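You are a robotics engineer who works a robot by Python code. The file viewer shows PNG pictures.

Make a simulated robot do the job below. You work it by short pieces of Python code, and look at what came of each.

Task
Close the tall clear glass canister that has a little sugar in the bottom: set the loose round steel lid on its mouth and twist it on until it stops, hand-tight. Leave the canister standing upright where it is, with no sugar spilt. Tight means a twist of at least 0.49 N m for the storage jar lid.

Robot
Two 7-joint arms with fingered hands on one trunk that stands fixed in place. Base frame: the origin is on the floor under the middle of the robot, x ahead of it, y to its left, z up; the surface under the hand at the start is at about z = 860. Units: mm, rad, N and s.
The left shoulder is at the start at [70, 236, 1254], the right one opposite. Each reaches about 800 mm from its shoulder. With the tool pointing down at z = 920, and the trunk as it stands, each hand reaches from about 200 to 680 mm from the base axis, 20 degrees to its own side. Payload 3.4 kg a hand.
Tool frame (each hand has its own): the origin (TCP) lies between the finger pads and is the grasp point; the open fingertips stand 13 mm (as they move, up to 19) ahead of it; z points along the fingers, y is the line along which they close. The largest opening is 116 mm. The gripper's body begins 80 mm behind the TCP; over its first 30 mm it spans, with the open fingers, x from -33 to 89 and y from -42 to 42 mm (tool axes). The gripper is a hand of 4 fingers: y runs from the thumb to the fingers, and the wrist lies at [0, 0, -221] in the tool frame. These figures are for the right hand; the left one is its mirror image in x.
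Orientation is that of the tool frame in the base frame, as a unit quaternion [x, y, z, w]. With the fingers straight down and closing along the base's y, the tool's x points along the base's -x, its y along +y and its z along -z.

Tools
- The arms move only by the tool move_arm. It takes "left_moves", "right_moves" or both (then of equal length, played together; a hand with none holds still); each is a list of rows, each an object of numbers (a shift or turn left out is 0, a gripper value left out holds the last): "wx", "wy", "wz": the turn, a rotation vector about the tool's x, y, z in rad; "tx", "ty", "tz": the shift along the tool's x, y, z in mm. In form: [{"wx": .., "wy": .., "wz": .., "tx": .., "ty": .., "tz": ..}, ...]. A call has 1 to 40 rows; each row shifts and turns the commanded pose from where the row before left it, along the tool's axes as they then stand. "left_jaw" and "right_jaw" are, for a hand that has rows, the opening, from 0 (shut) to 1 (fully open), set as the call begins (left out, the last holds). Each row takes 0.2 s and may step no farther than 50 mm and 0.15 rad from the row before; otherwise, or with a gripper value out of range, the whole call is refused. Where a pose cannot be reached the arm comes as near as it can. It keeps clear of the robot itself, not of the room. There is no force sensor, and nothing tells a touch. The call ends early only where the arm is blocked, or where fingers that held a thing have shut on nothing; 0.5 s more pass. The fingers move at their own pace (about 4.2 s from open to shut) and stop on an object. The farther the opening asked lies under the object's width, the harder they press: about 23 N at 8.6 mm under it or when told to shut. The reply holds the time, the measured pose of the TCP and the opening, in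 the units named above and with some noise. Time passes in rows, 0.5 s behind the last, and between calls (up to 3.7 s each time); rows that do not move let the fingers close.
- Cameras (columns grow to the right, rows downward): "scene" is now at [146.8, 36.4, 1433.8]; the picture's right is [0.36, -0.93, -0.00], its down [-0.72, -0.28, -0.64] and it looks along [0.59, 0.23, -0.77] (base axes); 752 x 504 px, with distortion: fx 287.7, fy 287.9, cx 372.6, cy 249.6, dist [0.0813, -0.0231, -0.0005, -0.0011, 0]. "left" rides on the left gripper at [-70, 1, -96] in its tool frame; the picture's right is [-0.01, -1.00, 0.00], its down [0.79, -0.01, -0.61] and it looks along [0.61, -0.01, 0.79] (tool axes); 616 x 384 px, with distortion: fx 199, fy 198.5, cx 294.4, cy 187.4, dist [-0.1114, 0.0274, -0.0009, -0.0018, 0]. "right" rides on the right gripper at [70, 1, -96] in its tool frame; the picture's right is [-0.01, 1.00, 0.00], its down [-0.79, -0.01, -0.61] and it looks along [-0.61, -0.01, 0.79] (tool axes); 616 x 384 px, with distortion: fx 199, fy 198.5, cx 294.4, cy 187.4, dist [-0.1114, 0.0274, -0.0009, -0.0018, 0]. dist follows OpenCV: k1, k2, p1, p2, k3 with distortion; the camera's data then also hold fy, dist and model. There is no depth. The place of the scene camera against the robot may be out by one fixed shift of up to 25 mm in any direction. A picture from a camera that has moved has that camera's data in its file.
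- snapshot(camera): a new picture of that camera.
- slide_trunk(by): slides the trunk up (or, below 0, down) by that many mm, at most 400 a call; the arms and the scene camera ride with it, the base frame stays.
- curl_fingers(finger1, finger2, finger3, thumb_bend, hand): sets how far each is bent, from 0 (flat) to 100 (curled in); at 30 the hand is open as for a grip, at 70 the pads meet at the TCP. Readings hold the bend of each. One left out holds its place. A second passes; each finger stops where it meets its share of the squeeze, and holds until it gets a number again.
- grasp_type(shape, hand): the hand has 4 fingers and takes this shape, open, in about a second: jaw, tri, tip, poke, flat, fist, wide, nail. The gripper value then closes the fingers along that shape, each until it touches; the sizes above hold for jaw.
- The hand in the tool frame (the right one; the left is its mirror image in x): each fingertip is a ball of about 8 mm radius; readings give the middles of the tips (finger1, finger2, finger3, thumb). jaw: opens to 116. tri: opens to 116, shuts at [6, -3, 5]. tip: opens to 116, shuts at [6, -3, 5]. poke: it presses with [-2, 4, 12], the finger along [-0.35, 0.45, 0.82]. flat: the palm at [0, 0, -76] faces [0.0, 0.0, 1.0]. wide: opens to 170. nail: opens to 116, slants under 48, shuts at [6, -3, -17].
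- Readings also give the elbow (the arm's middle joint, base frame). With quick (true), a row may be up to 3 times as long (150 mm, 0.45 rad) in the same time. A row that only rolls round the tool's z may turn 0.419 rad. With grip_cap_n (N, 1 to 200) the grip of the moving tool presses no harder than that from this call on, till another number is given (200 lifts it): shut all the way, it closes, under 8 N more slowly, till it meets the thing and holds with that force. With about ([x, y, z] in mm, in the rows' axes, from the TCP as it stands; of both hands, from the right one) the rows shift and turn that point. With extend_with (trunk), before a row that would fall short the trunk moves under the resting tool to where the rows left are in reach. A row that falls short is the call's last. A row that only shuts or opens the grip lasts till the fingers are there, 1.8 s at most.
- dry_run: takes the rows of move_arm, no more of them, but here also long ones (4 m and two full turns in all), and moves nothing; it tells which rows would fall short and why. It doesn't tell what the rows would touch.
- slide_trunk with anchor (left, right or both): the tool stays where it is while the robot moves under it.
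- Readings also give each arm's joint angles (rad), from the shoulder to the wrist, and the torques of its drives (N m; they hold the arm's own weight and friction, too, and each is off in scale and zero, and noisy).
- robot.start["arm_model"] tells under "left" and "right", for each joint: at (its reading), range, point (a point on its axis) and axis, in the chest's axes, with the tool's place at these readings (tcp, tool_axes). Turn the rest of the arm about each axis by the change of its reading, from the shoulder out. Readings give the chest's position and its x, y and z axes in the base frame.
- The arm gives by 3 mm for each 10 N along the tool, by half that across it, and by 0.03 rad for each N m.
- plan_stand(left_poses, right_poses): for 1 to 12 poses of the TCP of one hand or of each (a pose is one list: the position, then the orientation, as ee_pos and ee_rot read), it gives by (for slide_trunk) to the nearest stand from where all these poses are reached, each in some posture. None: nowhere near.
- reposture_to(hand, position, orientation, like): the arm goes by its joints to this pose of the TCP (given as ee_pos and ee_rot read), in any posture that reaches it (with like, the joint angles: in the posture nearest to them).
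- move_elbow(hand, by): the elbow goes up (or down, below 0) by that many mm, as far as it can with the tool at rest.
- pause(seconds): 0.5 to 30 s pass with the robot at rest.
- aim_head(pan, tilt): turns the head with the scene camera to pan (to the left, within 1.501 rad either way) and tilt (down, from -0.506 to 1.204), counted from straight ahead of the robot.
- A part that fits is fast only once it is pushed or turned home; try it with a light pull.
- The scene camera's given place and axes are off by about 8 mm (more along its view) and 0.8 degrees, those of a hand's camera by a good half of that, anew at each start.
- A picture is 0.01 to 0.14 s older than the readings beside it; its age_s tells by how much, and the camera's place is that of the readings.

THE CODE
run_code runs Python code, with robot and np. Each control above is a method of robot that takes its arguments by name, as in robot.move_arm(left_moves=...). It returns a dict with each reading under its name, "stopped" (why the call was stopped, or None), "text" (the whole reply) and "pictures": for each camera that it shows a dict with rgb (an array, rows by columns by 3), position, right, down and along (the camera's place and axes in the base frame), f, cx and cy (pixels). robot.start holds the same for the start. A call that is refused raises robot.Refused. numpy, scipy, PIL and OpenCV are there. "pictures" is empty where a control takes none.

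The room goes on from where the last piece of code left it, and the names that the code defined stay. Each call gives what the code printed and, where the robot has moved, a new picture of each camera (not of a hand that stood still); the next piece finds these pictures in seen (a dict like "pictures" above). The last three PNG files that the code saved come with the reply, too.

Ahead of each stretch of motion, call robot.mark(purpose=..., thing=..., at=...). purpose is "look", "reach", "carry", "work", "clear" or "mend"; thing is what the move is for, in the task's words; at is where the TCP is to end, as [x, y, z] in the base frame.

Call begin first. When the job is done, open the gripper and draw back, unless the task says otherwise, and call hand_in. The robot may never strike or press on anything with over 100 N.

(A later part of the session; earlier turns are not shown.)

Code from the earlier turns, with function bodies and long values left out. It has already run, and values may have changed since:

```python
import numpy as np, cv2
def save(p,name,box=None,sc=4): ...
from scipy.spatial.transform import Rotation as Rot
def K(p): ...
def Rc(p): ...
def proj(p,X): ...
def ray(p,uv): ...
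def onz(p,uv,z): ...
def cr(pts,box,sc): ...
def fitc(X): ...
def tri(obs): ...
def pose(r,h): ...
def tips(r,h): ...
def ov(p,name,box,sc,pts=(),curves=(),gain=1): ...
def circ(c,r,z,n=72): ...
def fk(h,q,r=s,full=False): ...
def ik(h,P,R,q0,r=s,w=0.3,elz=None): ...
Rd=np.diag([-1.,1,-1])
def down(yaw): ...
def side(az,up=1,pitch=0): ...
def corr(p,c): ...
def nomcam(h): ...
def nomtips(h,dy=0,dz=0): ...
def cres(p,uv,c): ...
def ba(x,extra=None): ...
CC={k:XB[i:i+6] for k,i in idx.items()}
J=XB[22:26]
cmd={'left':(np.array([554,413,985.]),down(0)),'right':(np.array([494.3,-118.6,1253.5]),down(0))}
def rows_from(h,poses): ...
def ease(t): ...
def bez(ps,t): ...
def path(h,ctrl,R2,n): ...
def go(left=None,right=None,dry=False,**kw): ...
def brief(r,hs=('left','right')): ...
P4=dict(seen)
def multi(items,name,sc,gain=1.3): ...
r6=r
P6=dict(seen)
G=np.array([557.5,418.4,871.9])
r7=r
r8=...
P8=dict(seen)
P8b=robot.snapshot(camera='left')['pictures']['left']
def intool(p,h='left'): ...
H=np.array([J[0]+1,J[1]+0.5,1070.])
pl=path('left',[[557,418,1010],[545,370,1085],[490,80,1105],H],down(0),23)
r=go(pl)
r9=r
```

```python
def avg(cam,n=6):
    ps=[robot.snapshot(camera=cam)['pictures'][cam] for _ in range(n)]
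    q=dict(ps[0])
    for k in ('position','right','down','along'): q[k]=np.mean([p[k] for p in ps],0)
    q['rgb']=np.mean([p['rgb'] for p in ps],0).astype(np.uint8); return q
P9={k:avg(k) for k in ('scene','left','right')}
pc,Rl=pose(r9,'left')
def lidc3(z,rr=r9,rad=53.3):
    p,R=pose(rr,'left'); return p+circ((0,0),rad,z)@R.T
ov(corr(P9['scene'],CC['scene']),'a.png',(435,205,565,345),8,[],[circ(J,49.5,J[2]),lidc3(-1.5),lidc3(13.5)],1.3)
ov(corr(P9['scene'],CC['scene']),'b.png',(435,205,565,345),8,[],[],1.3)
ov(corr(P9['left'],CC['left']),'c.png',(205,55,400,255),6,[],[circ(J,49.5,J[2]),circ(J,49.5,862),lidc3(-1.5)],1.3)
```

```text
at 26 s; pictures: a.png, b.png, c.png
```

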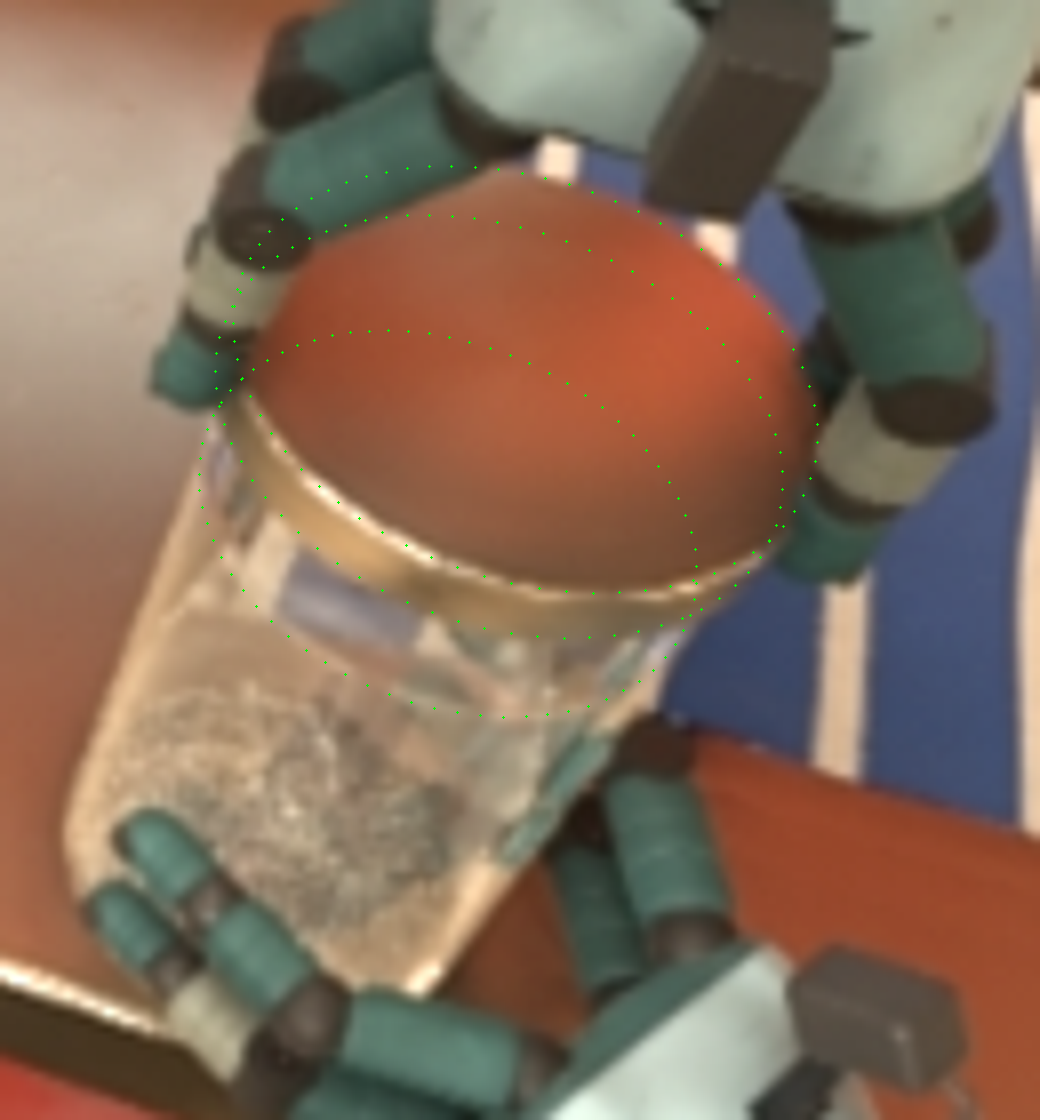

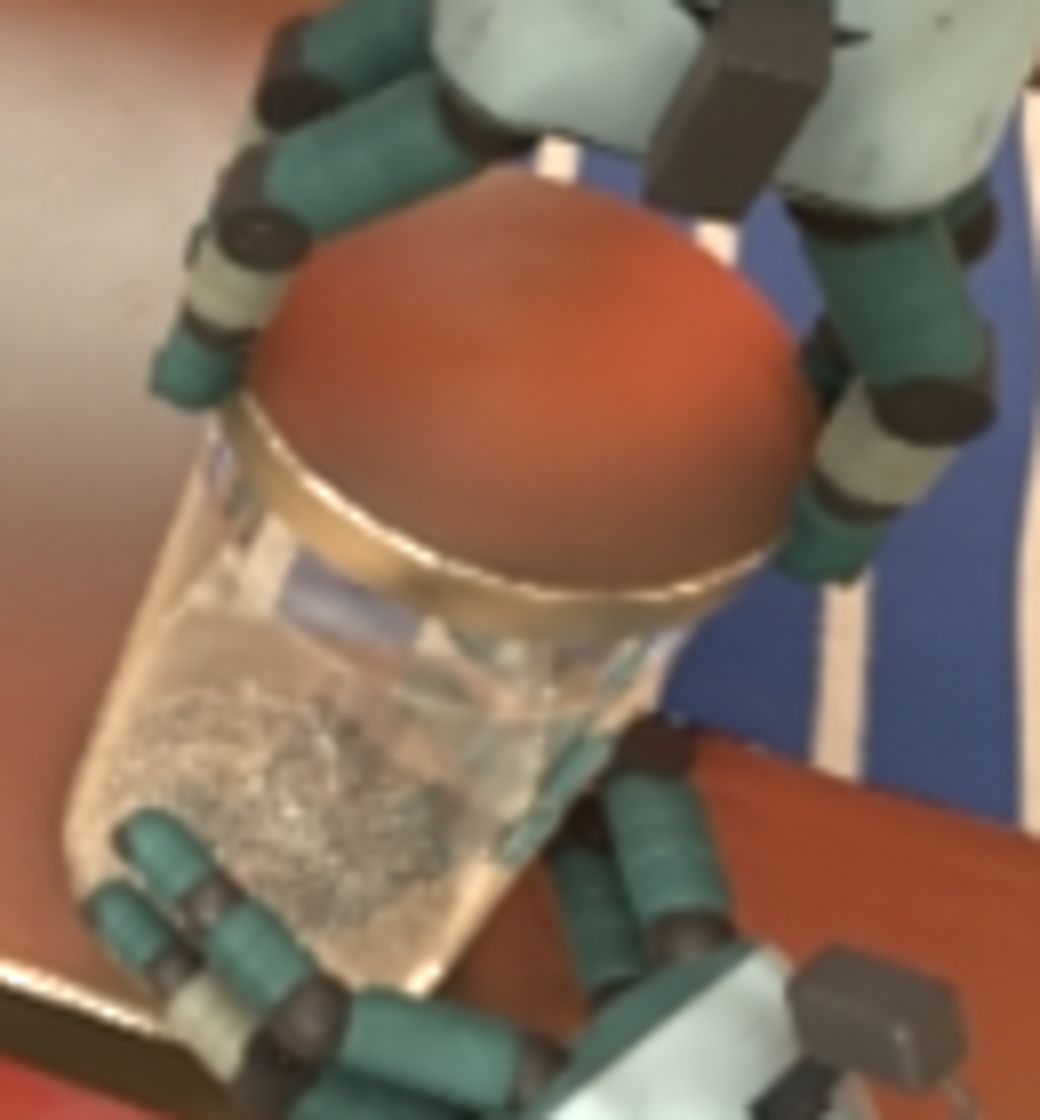

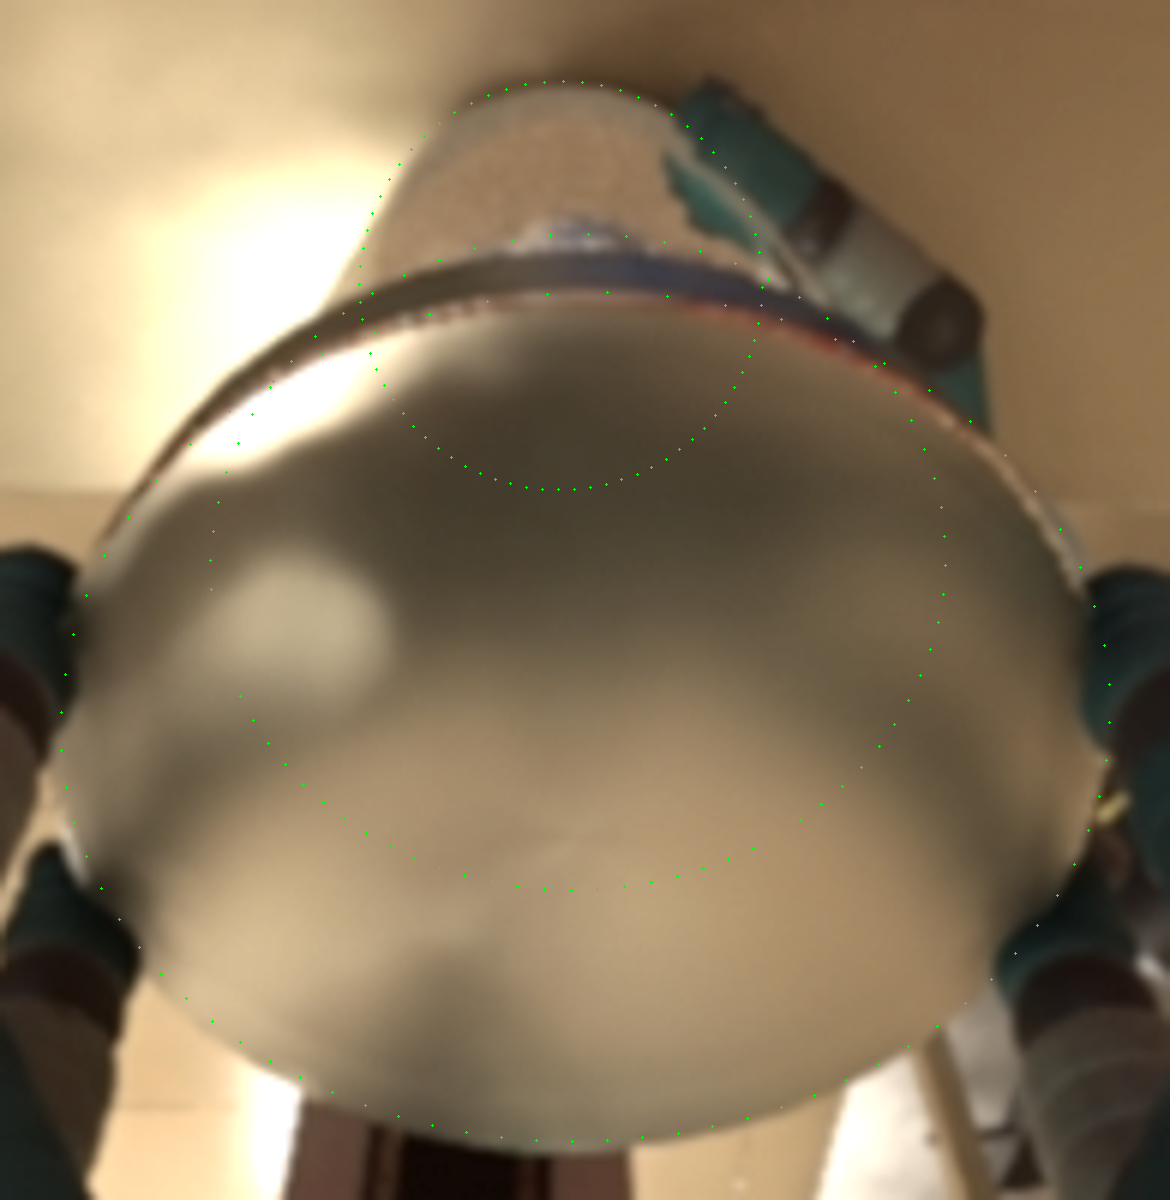

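```python
T=cmd['left'][0].copy(); T[:2]+=[-0.6,-0.8]
def at(z,yaw=0): return (np.array([T[0],T[1],z]),down(yaw))
def line(r): print(r['time'],r['stopped'],'cmd z',round(cmd['left'][0][2],1),r['left_ee_pos'],'gap',r['left_finger_gap'],'tau',r['left_joint torques'],'| R',r['right_ee_pos'],r['right_finger_gap'])
r=go([at(z) for z in (1064,1056,1048,1042,1038,1034.5,1031.5)]); line(r)
for z in (1029,1026.5):
    if r['stopped'] or r['left_ee_pos'][2]-cmd['left'][0][2]>-0.5 or r['left_joint torques'][0]<11.3: break
    r=go([at(z)]); line(r)
r10=r
```

```text
27.8 None cmd z 1031.5 [469.1, -52.3, 1030.3] gap 101.9 tau [12.69, -0.24, 5.72, -0.28, -0.09, 0.08, -0.07] | R [466.4, -54.4, 912.7] 98.0
28.7 None cmd z 1029.0 [469.3, -51.5, 1027.6] gap 101.9 tau [13.69, 1.34, 5.55, -0.9, -0.22, -0.5, -0.14] | R [466.4, -54.1, 912.7] 98.0
29.6 None cmd z 1026.5 [469.3, -51.8, 1027.3] gap 101.9 tau [12.06, -0.17, 4.67, -0.45, -0.24, -0.07, -0.1] | R [466.4, -54.2, 912.7] 98.0
at 30 s; pictures: scene, left
```

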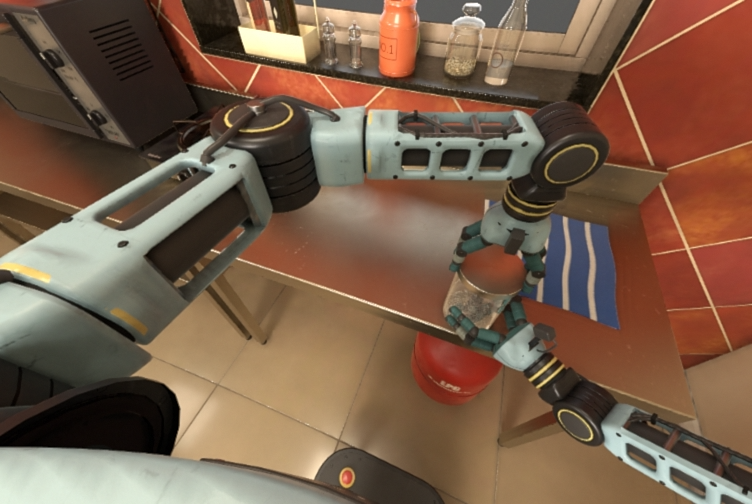

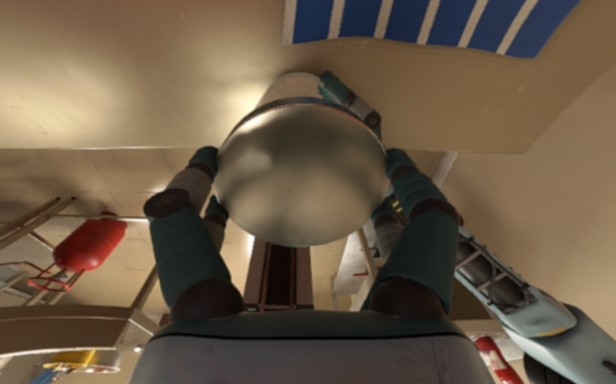

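```python
P10={k:avg(k,4) for k in ('scene','left','right')}
brief(r10)
multi([(corr(P10['scene'],CC['scene']),(435,225,555,345),[],cv) for cv in ([circ(J,49.5,J[2]),lidc3(-1.5,r10),lidc3(13.5,r10)],[])],'a.png',7,1.3)
multi([(intool(p),(205,55,400,255),[[0,0,-2]],[circ((0,0),53.3,-1.5),circ((0,0),53.3,13.4)]) for p in (P9['left'],P10['left'])],'b.png',4,1.3)
save(P10['right'],'c.png',None,2)
```

```text
t 29.6 None
left [469.3, -51.8, 1027.3] [0.002, 1.0, -0.001, 0.001] gap 101.9 [[-18.2, 55.9, 6.2], [19.1, 57.3, 5.2], [19.2, -57.4, 5.9], [-18.7, -56.0, 6.5]] 
   q [1.552, 0.079, -1.553, 1.335, 1.545, -1.578, 2.827] tau [12.06, -0.17, 4.67, -0.45, -0.24, -0.07, -0.1]
right [466.4, -54.2, 912.7] [0.627, 0.328, 0.626, -0.327] gap 98.0 [[19.3, 55.0, 6.0], [-19.3, 55.2, 6.4], [-19.3, -54.7, 5.8], [19.4, -54.9, 5.0]] 
   q [0.778, 0.881, -1.71, 1.672, 1.054, 0.641, 1.426] tau [7.21, 2.8, 4.21, 3.25, 0.04, 0.73, 0.06]
at 30 s; pictures: a.png, b.png, c.png
```

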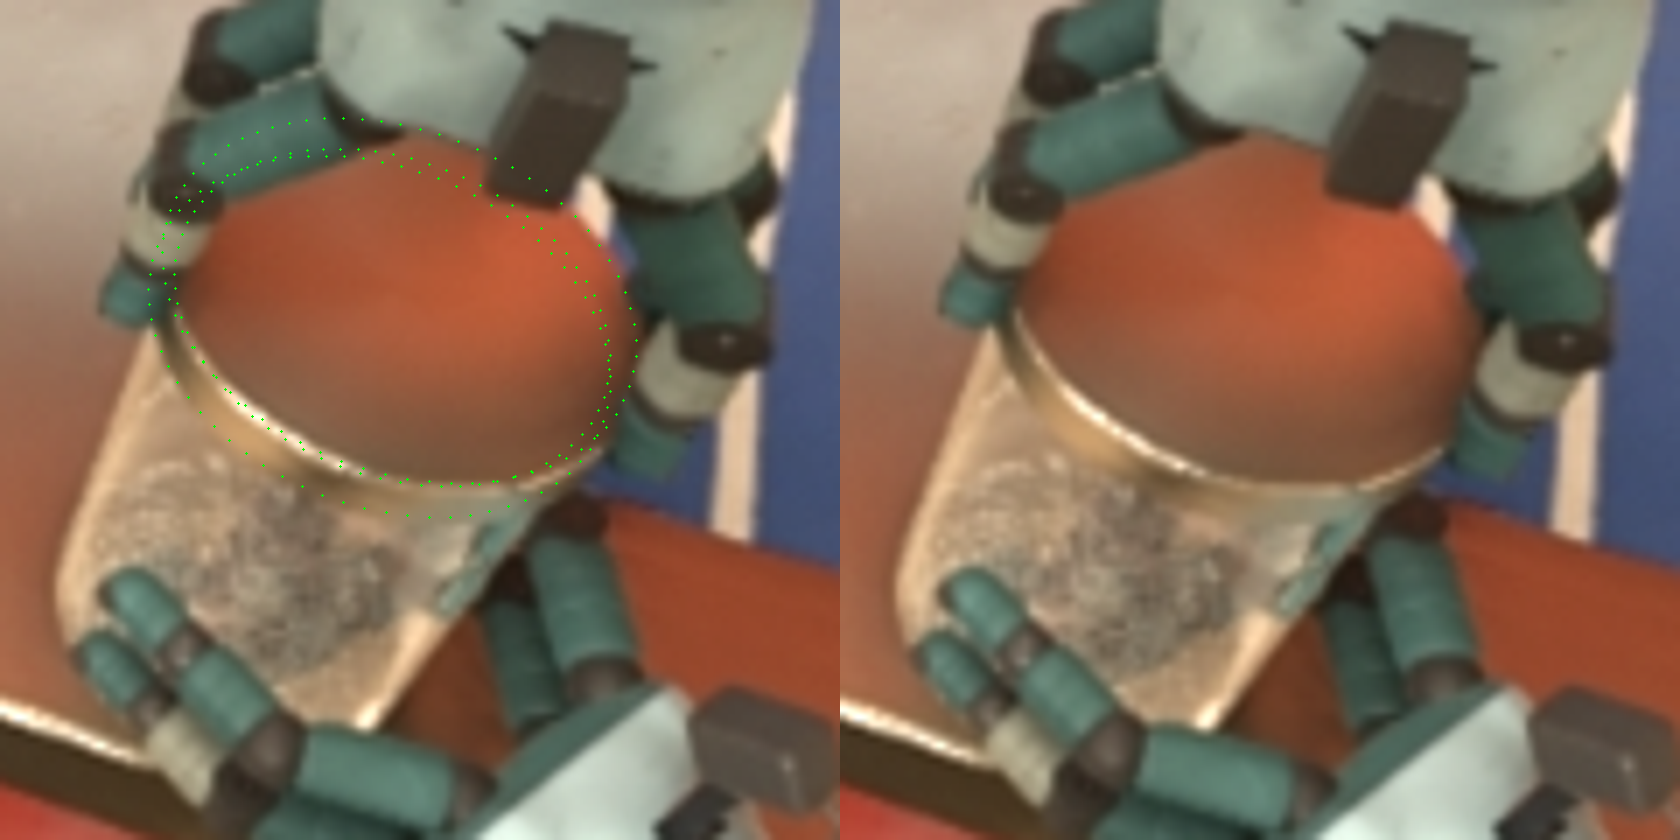

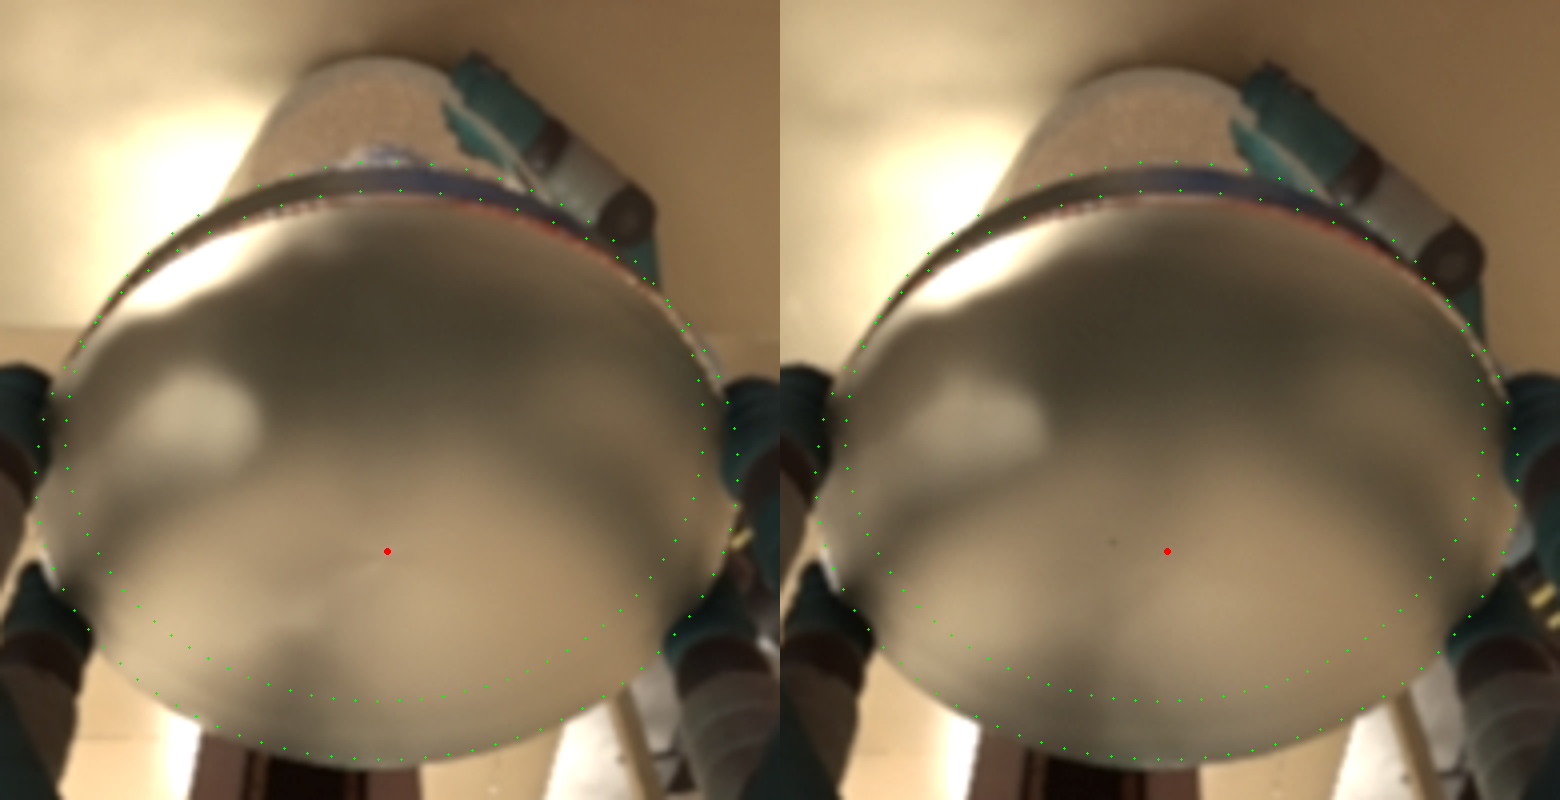

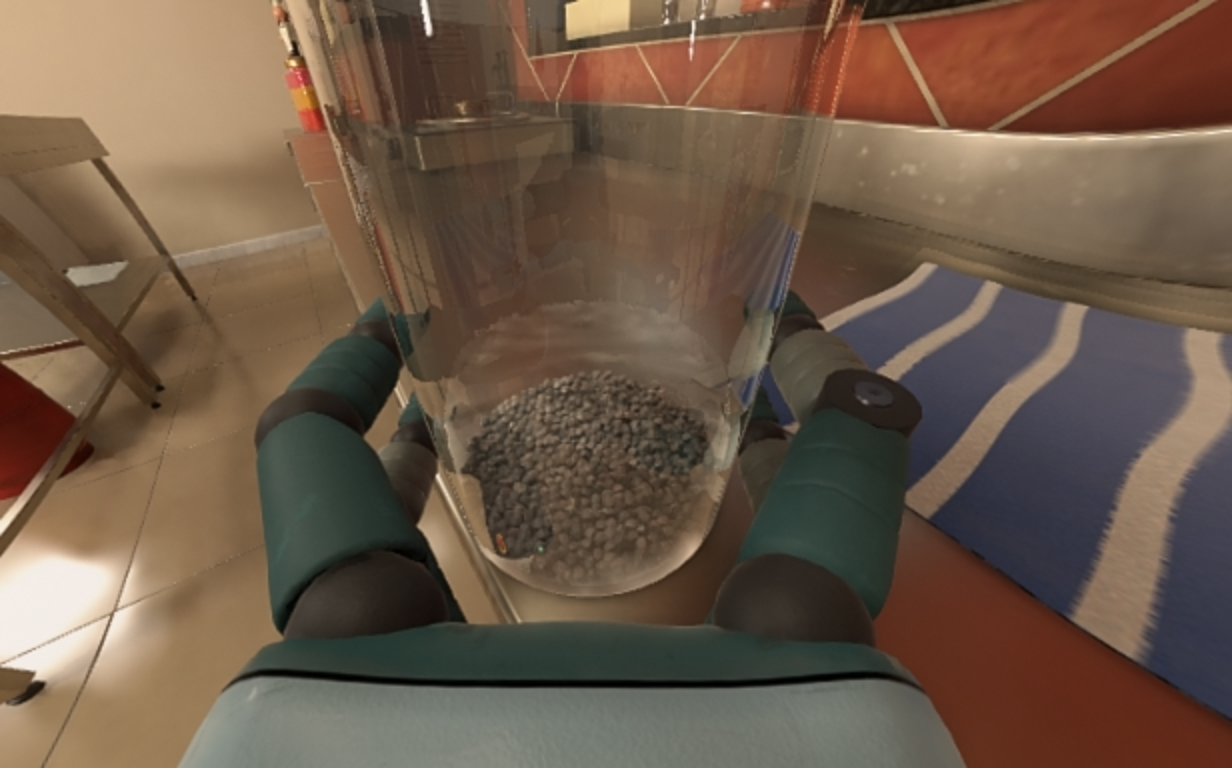

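```python
robot.mark(purpose='work',thing='round steel lid on the glass canister',at=[469.3,-51.8,1023.])
th=0.; zc=cmd['left'][0][2]
def yawof(r):
    R=pose(r,'left')[1]@Rd.T; return np.arctan2(R[1,0],R[0,0])
def twist(d,n,dz,**kw):
    global th,zc
    r=go([at(zc-dz*i/n,-(th+d*i/n)) for i in range(1,n+1)],**kw); th+=d; zc-=dz
    lag=(th+yawof(r)+np.pi)%(2*np.pi)-np.pi
    print('th %.2f lag %.3f'%(th,lag),end=' '); line(r); print('    ',r['left_fingertips'],r['right_joint torques'])
    return r
for d,n in ((1.78,12),(1.18,8),(0.74,5)):
    r=twist(d,n,d*0.5)
    if r['stopped'] or abs(r['left_joint torques'][6]+0.09)>0.35: break
r11=r
```

```text
th 1.78 lag 0.004 32.7 None cmd z 1025.6 [468.7, -53.0, 1024.7] gap 101.8 tau [12.83, 1.65, 3.33, -0.78, -0.89, -0.63, -0.19] | R [466.1, -53.5, 912.9] 97.9
     [[-18.2, 55.9, 6.2], [19.1, 57.3, 5.2], [19.4, -56.8, 5.1], [-17.3, -57.1, 4.9]] [7.11, 4.0, 3.74, 2.81, 0.14, 0.7, 0.01]
th 2.96 lag 0.007 35.0 None cmd z 1025.0 [468.6, -52.7, 1025.3] gap 101.2 tau [13.44, 1.02, 4.52, -1.2, -0.61, -0.05, -0.24] | R [466.9, -54.6, 914.1] 97.9
     [[-18.2, 55.9, 6.2], [19.1, 57.3, 5.2], [19.4, -56.8, 5.1], [-17.7, -56.1, 4.8]] [6.45, 3.62, 3.78, 3.96, -0.1, 0.66, -0.06]
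th 3.70 lag 0.005 36.7 None cmd z 1024.6 [467.5, -52.3, 1024.6] gap 101.1 tau [12.0, 1.81, 3.96, -1.37, -0.79, -0.07, -0.18] | R [466.9, -54.7, 914.1] 98.6
     [[-18.8, 56.3, 6.7], [19.1, 57.3, 5.2], [18.7, -56.5, 5.0], [-17.7, -56.1, 4.8]] [6.66, 2.93, 3.79, 4.3, -0.18, 0.65, -0.05]
at 37 s; pictures: scene, right, left
```

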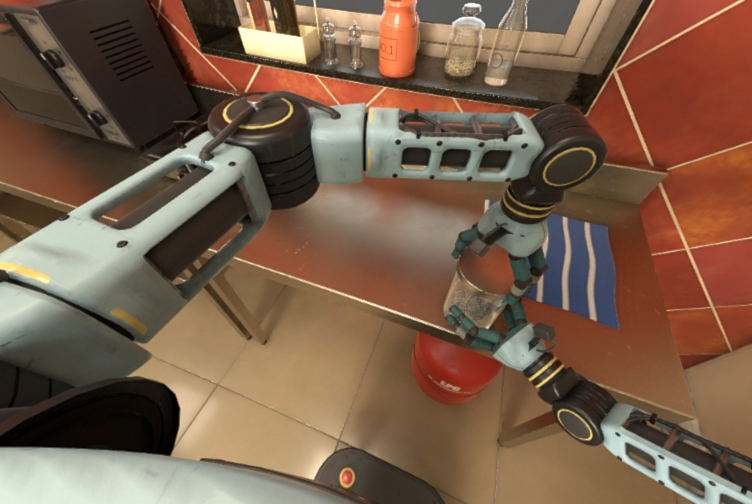

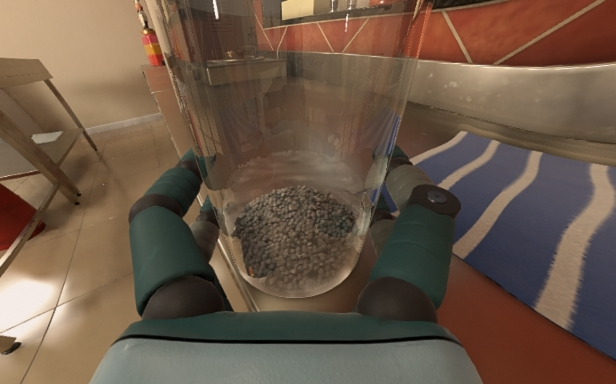

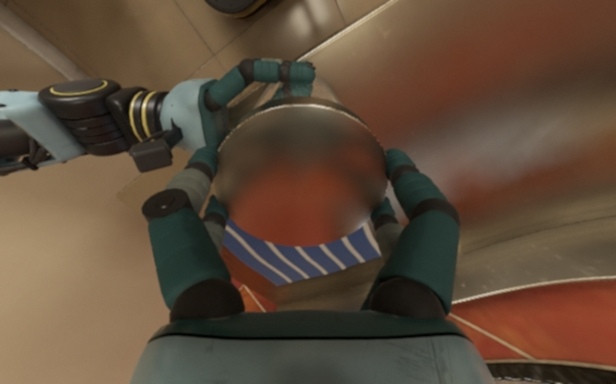

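```python
P11={k:avg(k,3) for k in ('scene','left','right')}
multi([(corr(p['scene'],CC['scene']),(435,225,555,345),[],[circ(J,53.3,1028.8),circ(J,49.5,862)]) for p in (P10,P11)],'a.png',7,1.3)
multi([(intool(p),(205,55,400,255),[[0,0,-2]],[circ((0,0),53.3,-1.5),circ((0,0),53.3,13.4)]) for p in (P10['left'],P11['left'])],'b.png',4,1.3)
multi([(p['right'],(205,160,385,310),[],[]) for p in (P10,P11)],'c.png',5,1.6)
def jar_turn(pa,pb):
    out=[]
    c=corr(P10['right'],CC['right']); A=np.linspace(0,2*np.pi,720,endpoint=False); Rr=np.linspace(12,36,40)
    X=np.array([[J[0]+q*np.cos(a),J[1]+q*np.sin(a),877] for q in Rr for a in A]); uv=proj(c,X).astype(np.float32).reshape(40,720,2)
    for p in (pa,pb):
        g=p['rgb'].astype(np.float32).mean(2); g=cv2.GaussianBlur(g,(0,0),0.7)-cv2.GaussianBlur(g,(0,0),3)
        out.append(cv2.remap(g,uv[...,0],uv[...,1],cv2.INTER_LINEAR))
    cc=[np.corrcoef(np.roll(out[0],k,1).ravel(),out[1].ravel())[0,1] for k in range(-80,81)]
    return (np.argmax(cc)-80)/2,round(max(cc),2)
print(jar_turn(P4['right'],P11['right']),jar_turn(P10['right'],P11['right']))
```

```text
(np.float64(0.0), np.float64(0.69)) (np.float64(-0.5), np.float64(0.79))
at 37 s; pictures: a.png, b.png, c.png
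```

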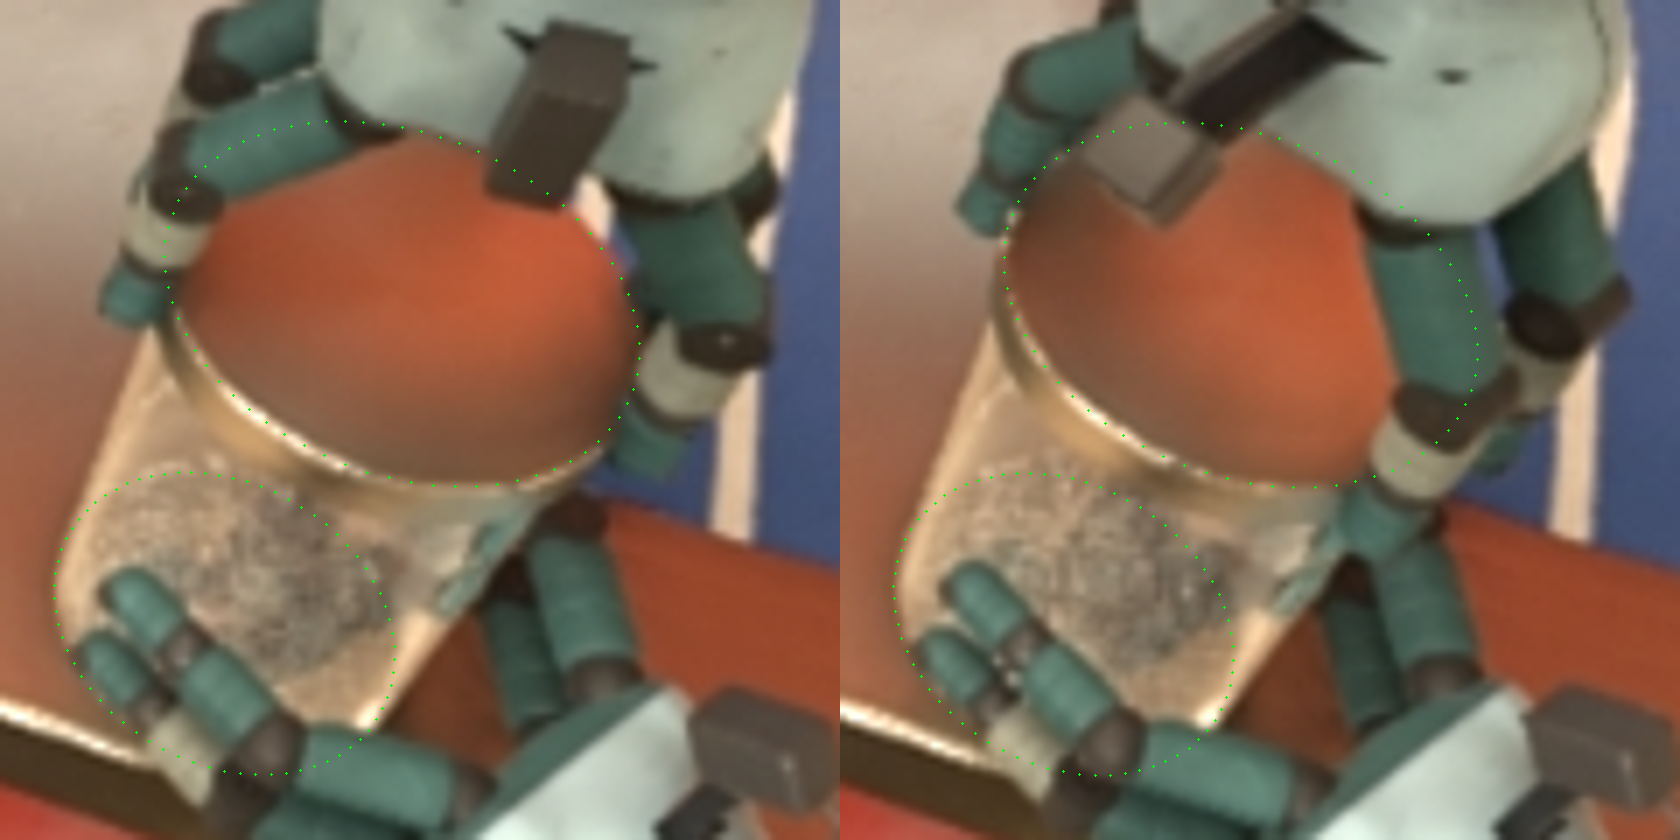

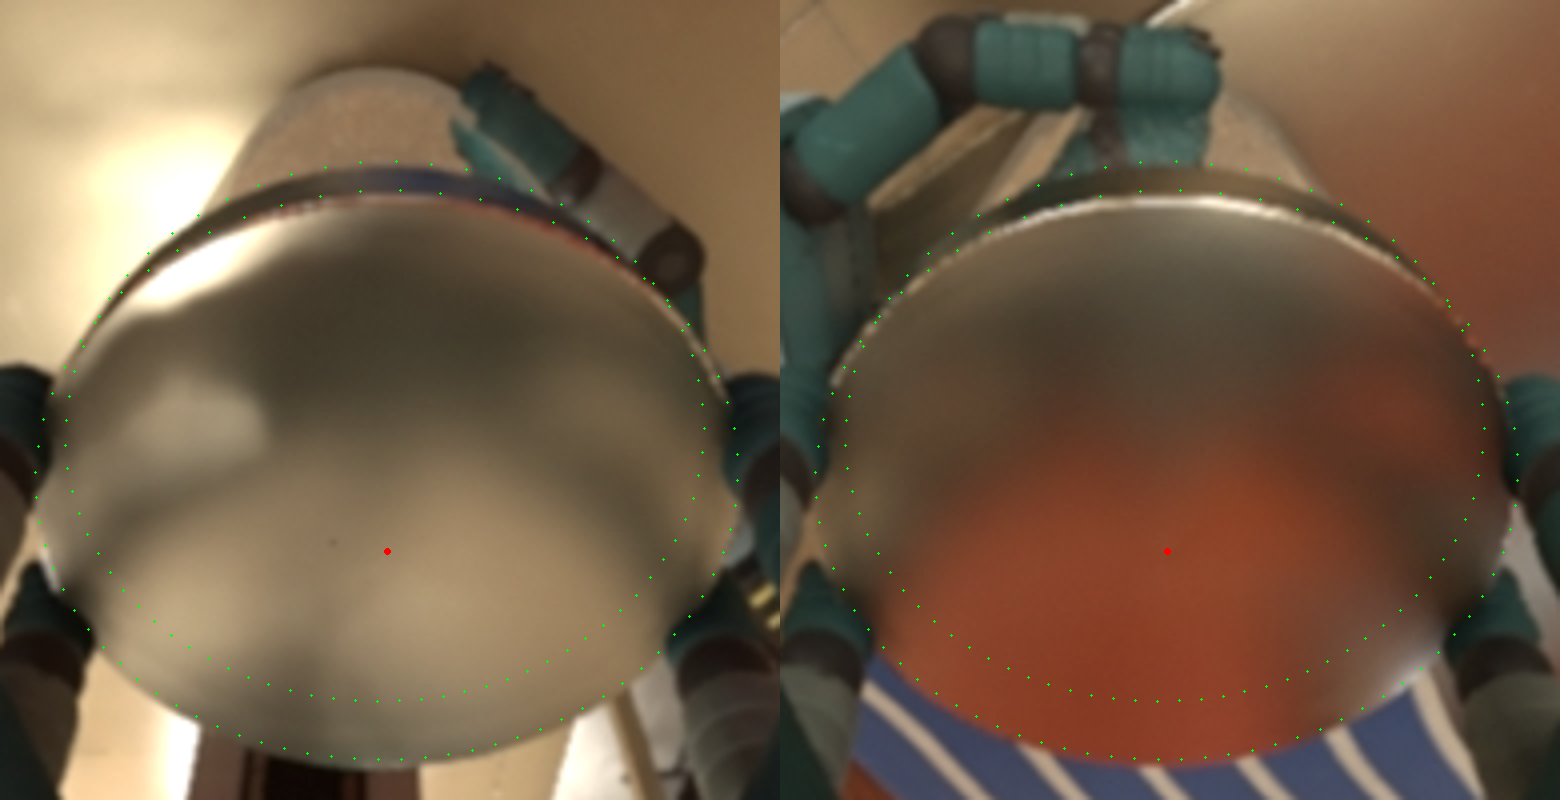

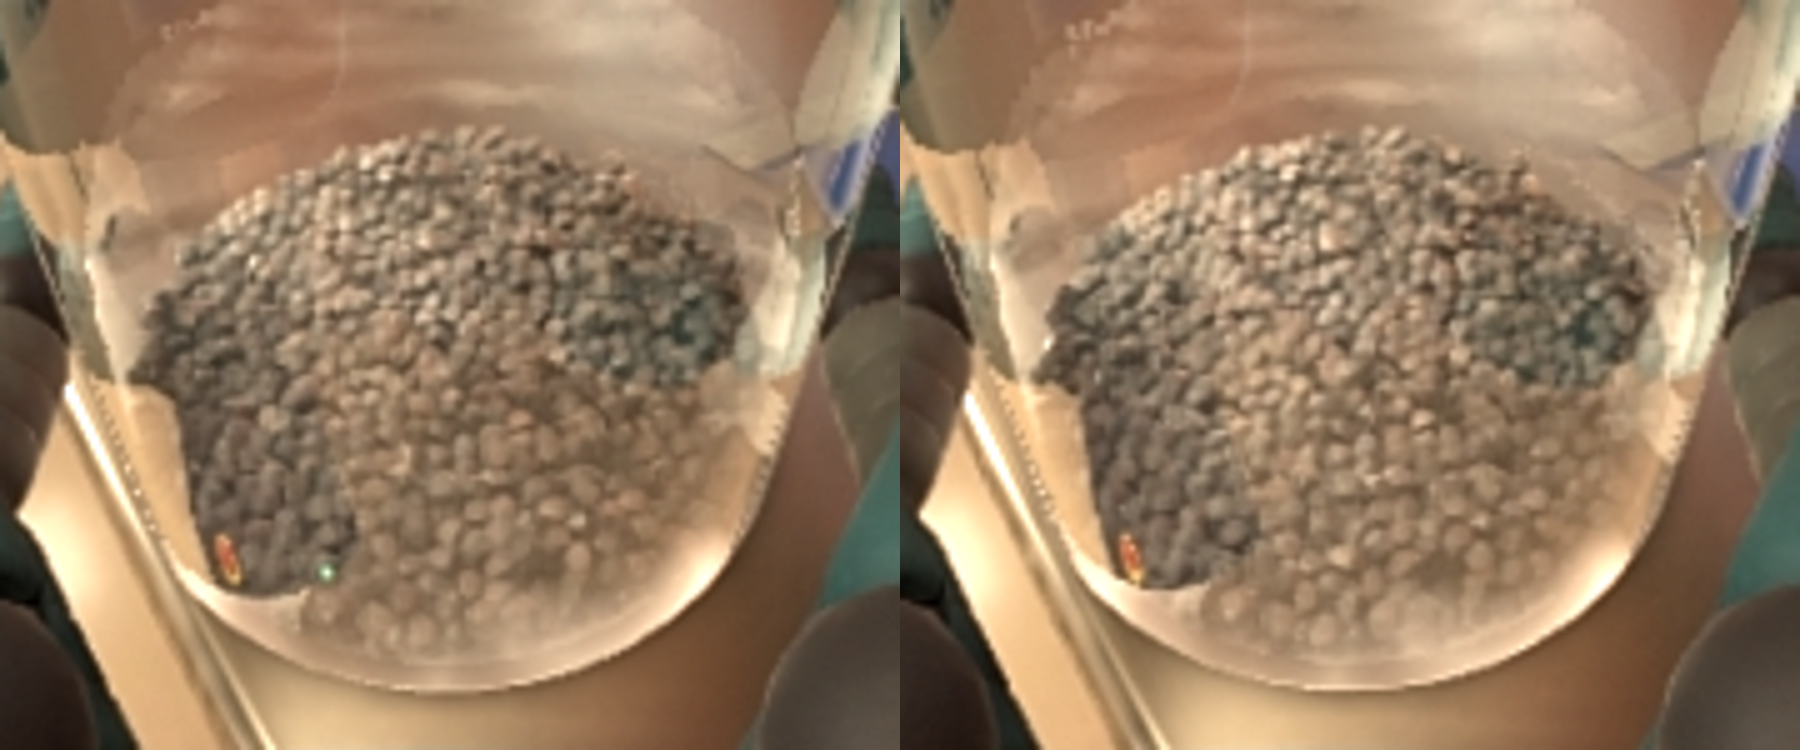

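```python
T[0]+=0.7
for i,(d,n) in enumerate(((0.72,5),(0.43,3),(0.43,3),(0.36,3))):
    r=twist(d,n,d*0.75,**({'grip_cap_n':20} if i==0 else {}))
    jt=jar_turn(P11['right'],robot.snapshot(camera='right')['pictures']['right']); print('   jar',jt,'q7',r['left_joint angles'][6])
    if r['stopped'] or abs(r['left_joint torques'][6]+0.09)>0.45 or abs(jt[0])>4: break
r12=r
```

```text
th 4.42 lag 0.016 38.4 None cmd z 1024.1 [469.9, -50.1, 1023.8] gap 100.5 tau [12.83, 0.61, 4.2, -1.21, -0.71, 0.02, -0.52] | R [467.1, -54.8, 914.1] 98.7
     [[-18.8, 56.3, 6.7], [19.1, 57.3, 5.2], [19.7, -57.0, 5.9], [-20.7, -55.0, 6.1]] [7.0, 3.07, 3.42, 4.14, -0.28, 0.58, -0.04]
   jar (np.float64(0.0), np.float64(0.91)) q7 -1.581
th 4.85 lag 0.039 39.7 None cmd z 1023.8 [469.8, -50.3, 1023.4] gap 100.5 tau [11.37, -0.16, 3.82, -0.14, -0.37, -0.55, -1.34] | R [466.6, -55.0, 914.0] 98.6
     [[-18.8, 56.3, 6.7], [19.1, 57.3, 5.2], [19.1, -55.9, 4.3], [-19.1, -55.2, 5.6]] [6.44, 3.72, 3.41, 3.29, -0.27, 0.14, -0.04]
   jar (np.float64(-1.5), np.float64(0.67)) q7 -1.99
at 40 s; pictures: scene, right, left
```

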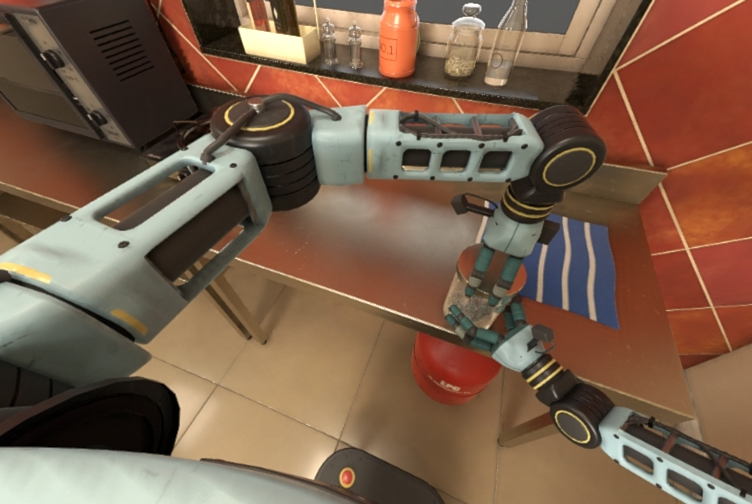

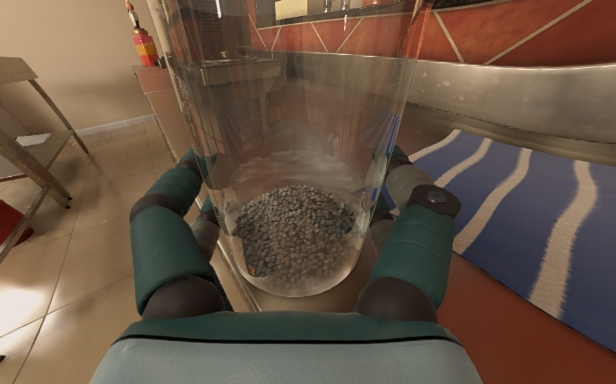

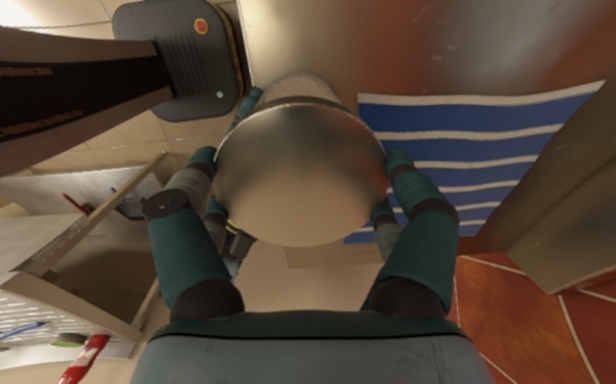

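```python
P12={k:avg(k,4) for k in ('scene','left','right')}
brief(r12)
print('right yaw give',Rot.from_matrix(pose(r12,'right')[1]@pose(r10,'right')[1].T).as_rotvec()*1000,'left z axis',pose(r12,'left')[1][:,2]*1000)
multi([(corr(P12['scene'],CC['scene']),(435,225,555,345),[],cv) for cv in ([circ(J,53.3,1025),circ(J,53.3,1010),circ(J,49.5,862)],[])],'a.png',7,1.3)
multi([(intool(p),(205,55,400,270),[[0,0,-2]],[circ((0,0),53.3,-1.5),circ((0,0),53.3,13.4)]) for p in (P10['left'],P12['left'])],'b.png',4,1.3)
```

```text
t 39.7 None
left [469.8, -50.3, 1023.4] [-0.671, 0.741, 0.001, 0.002] gap 100.5 [[-18.8, 56.3, 6.7], [19.1, 57.3, 5.2], [19.1, -55.9, 4.3], [-19.1, -55.2, 5.6]] 
   q [1.564, 0.075, -1.583, 1.328, 1.564, -1.559, -1.99] tau [11.37, -0.16, 3.82, -0.14, -0.37, -0.55, -1.34]
right [466.6, -55.0, 914.0] [0.633, 0.318, 0.631, -0.316] gap 98.6 [[19.3, 55.0, 6.0], [-19.3, 55.2, 6.4], [-19.0, -54.3, 5.9], [19.2, -53.4, 6.4]] 
   q [0.745, 0.88, -1.681, 1.682, 1.1, 0.634, 1.367] tau [6.44, 3.72, 3.41, 3.29, -0.27, 0.14, -0.04]
right yaw give [ -1.92   0.57 -33.53] left z axis [   1.62    4.17 -999.99]
at 40 s; pictures: a.png, b.png
```

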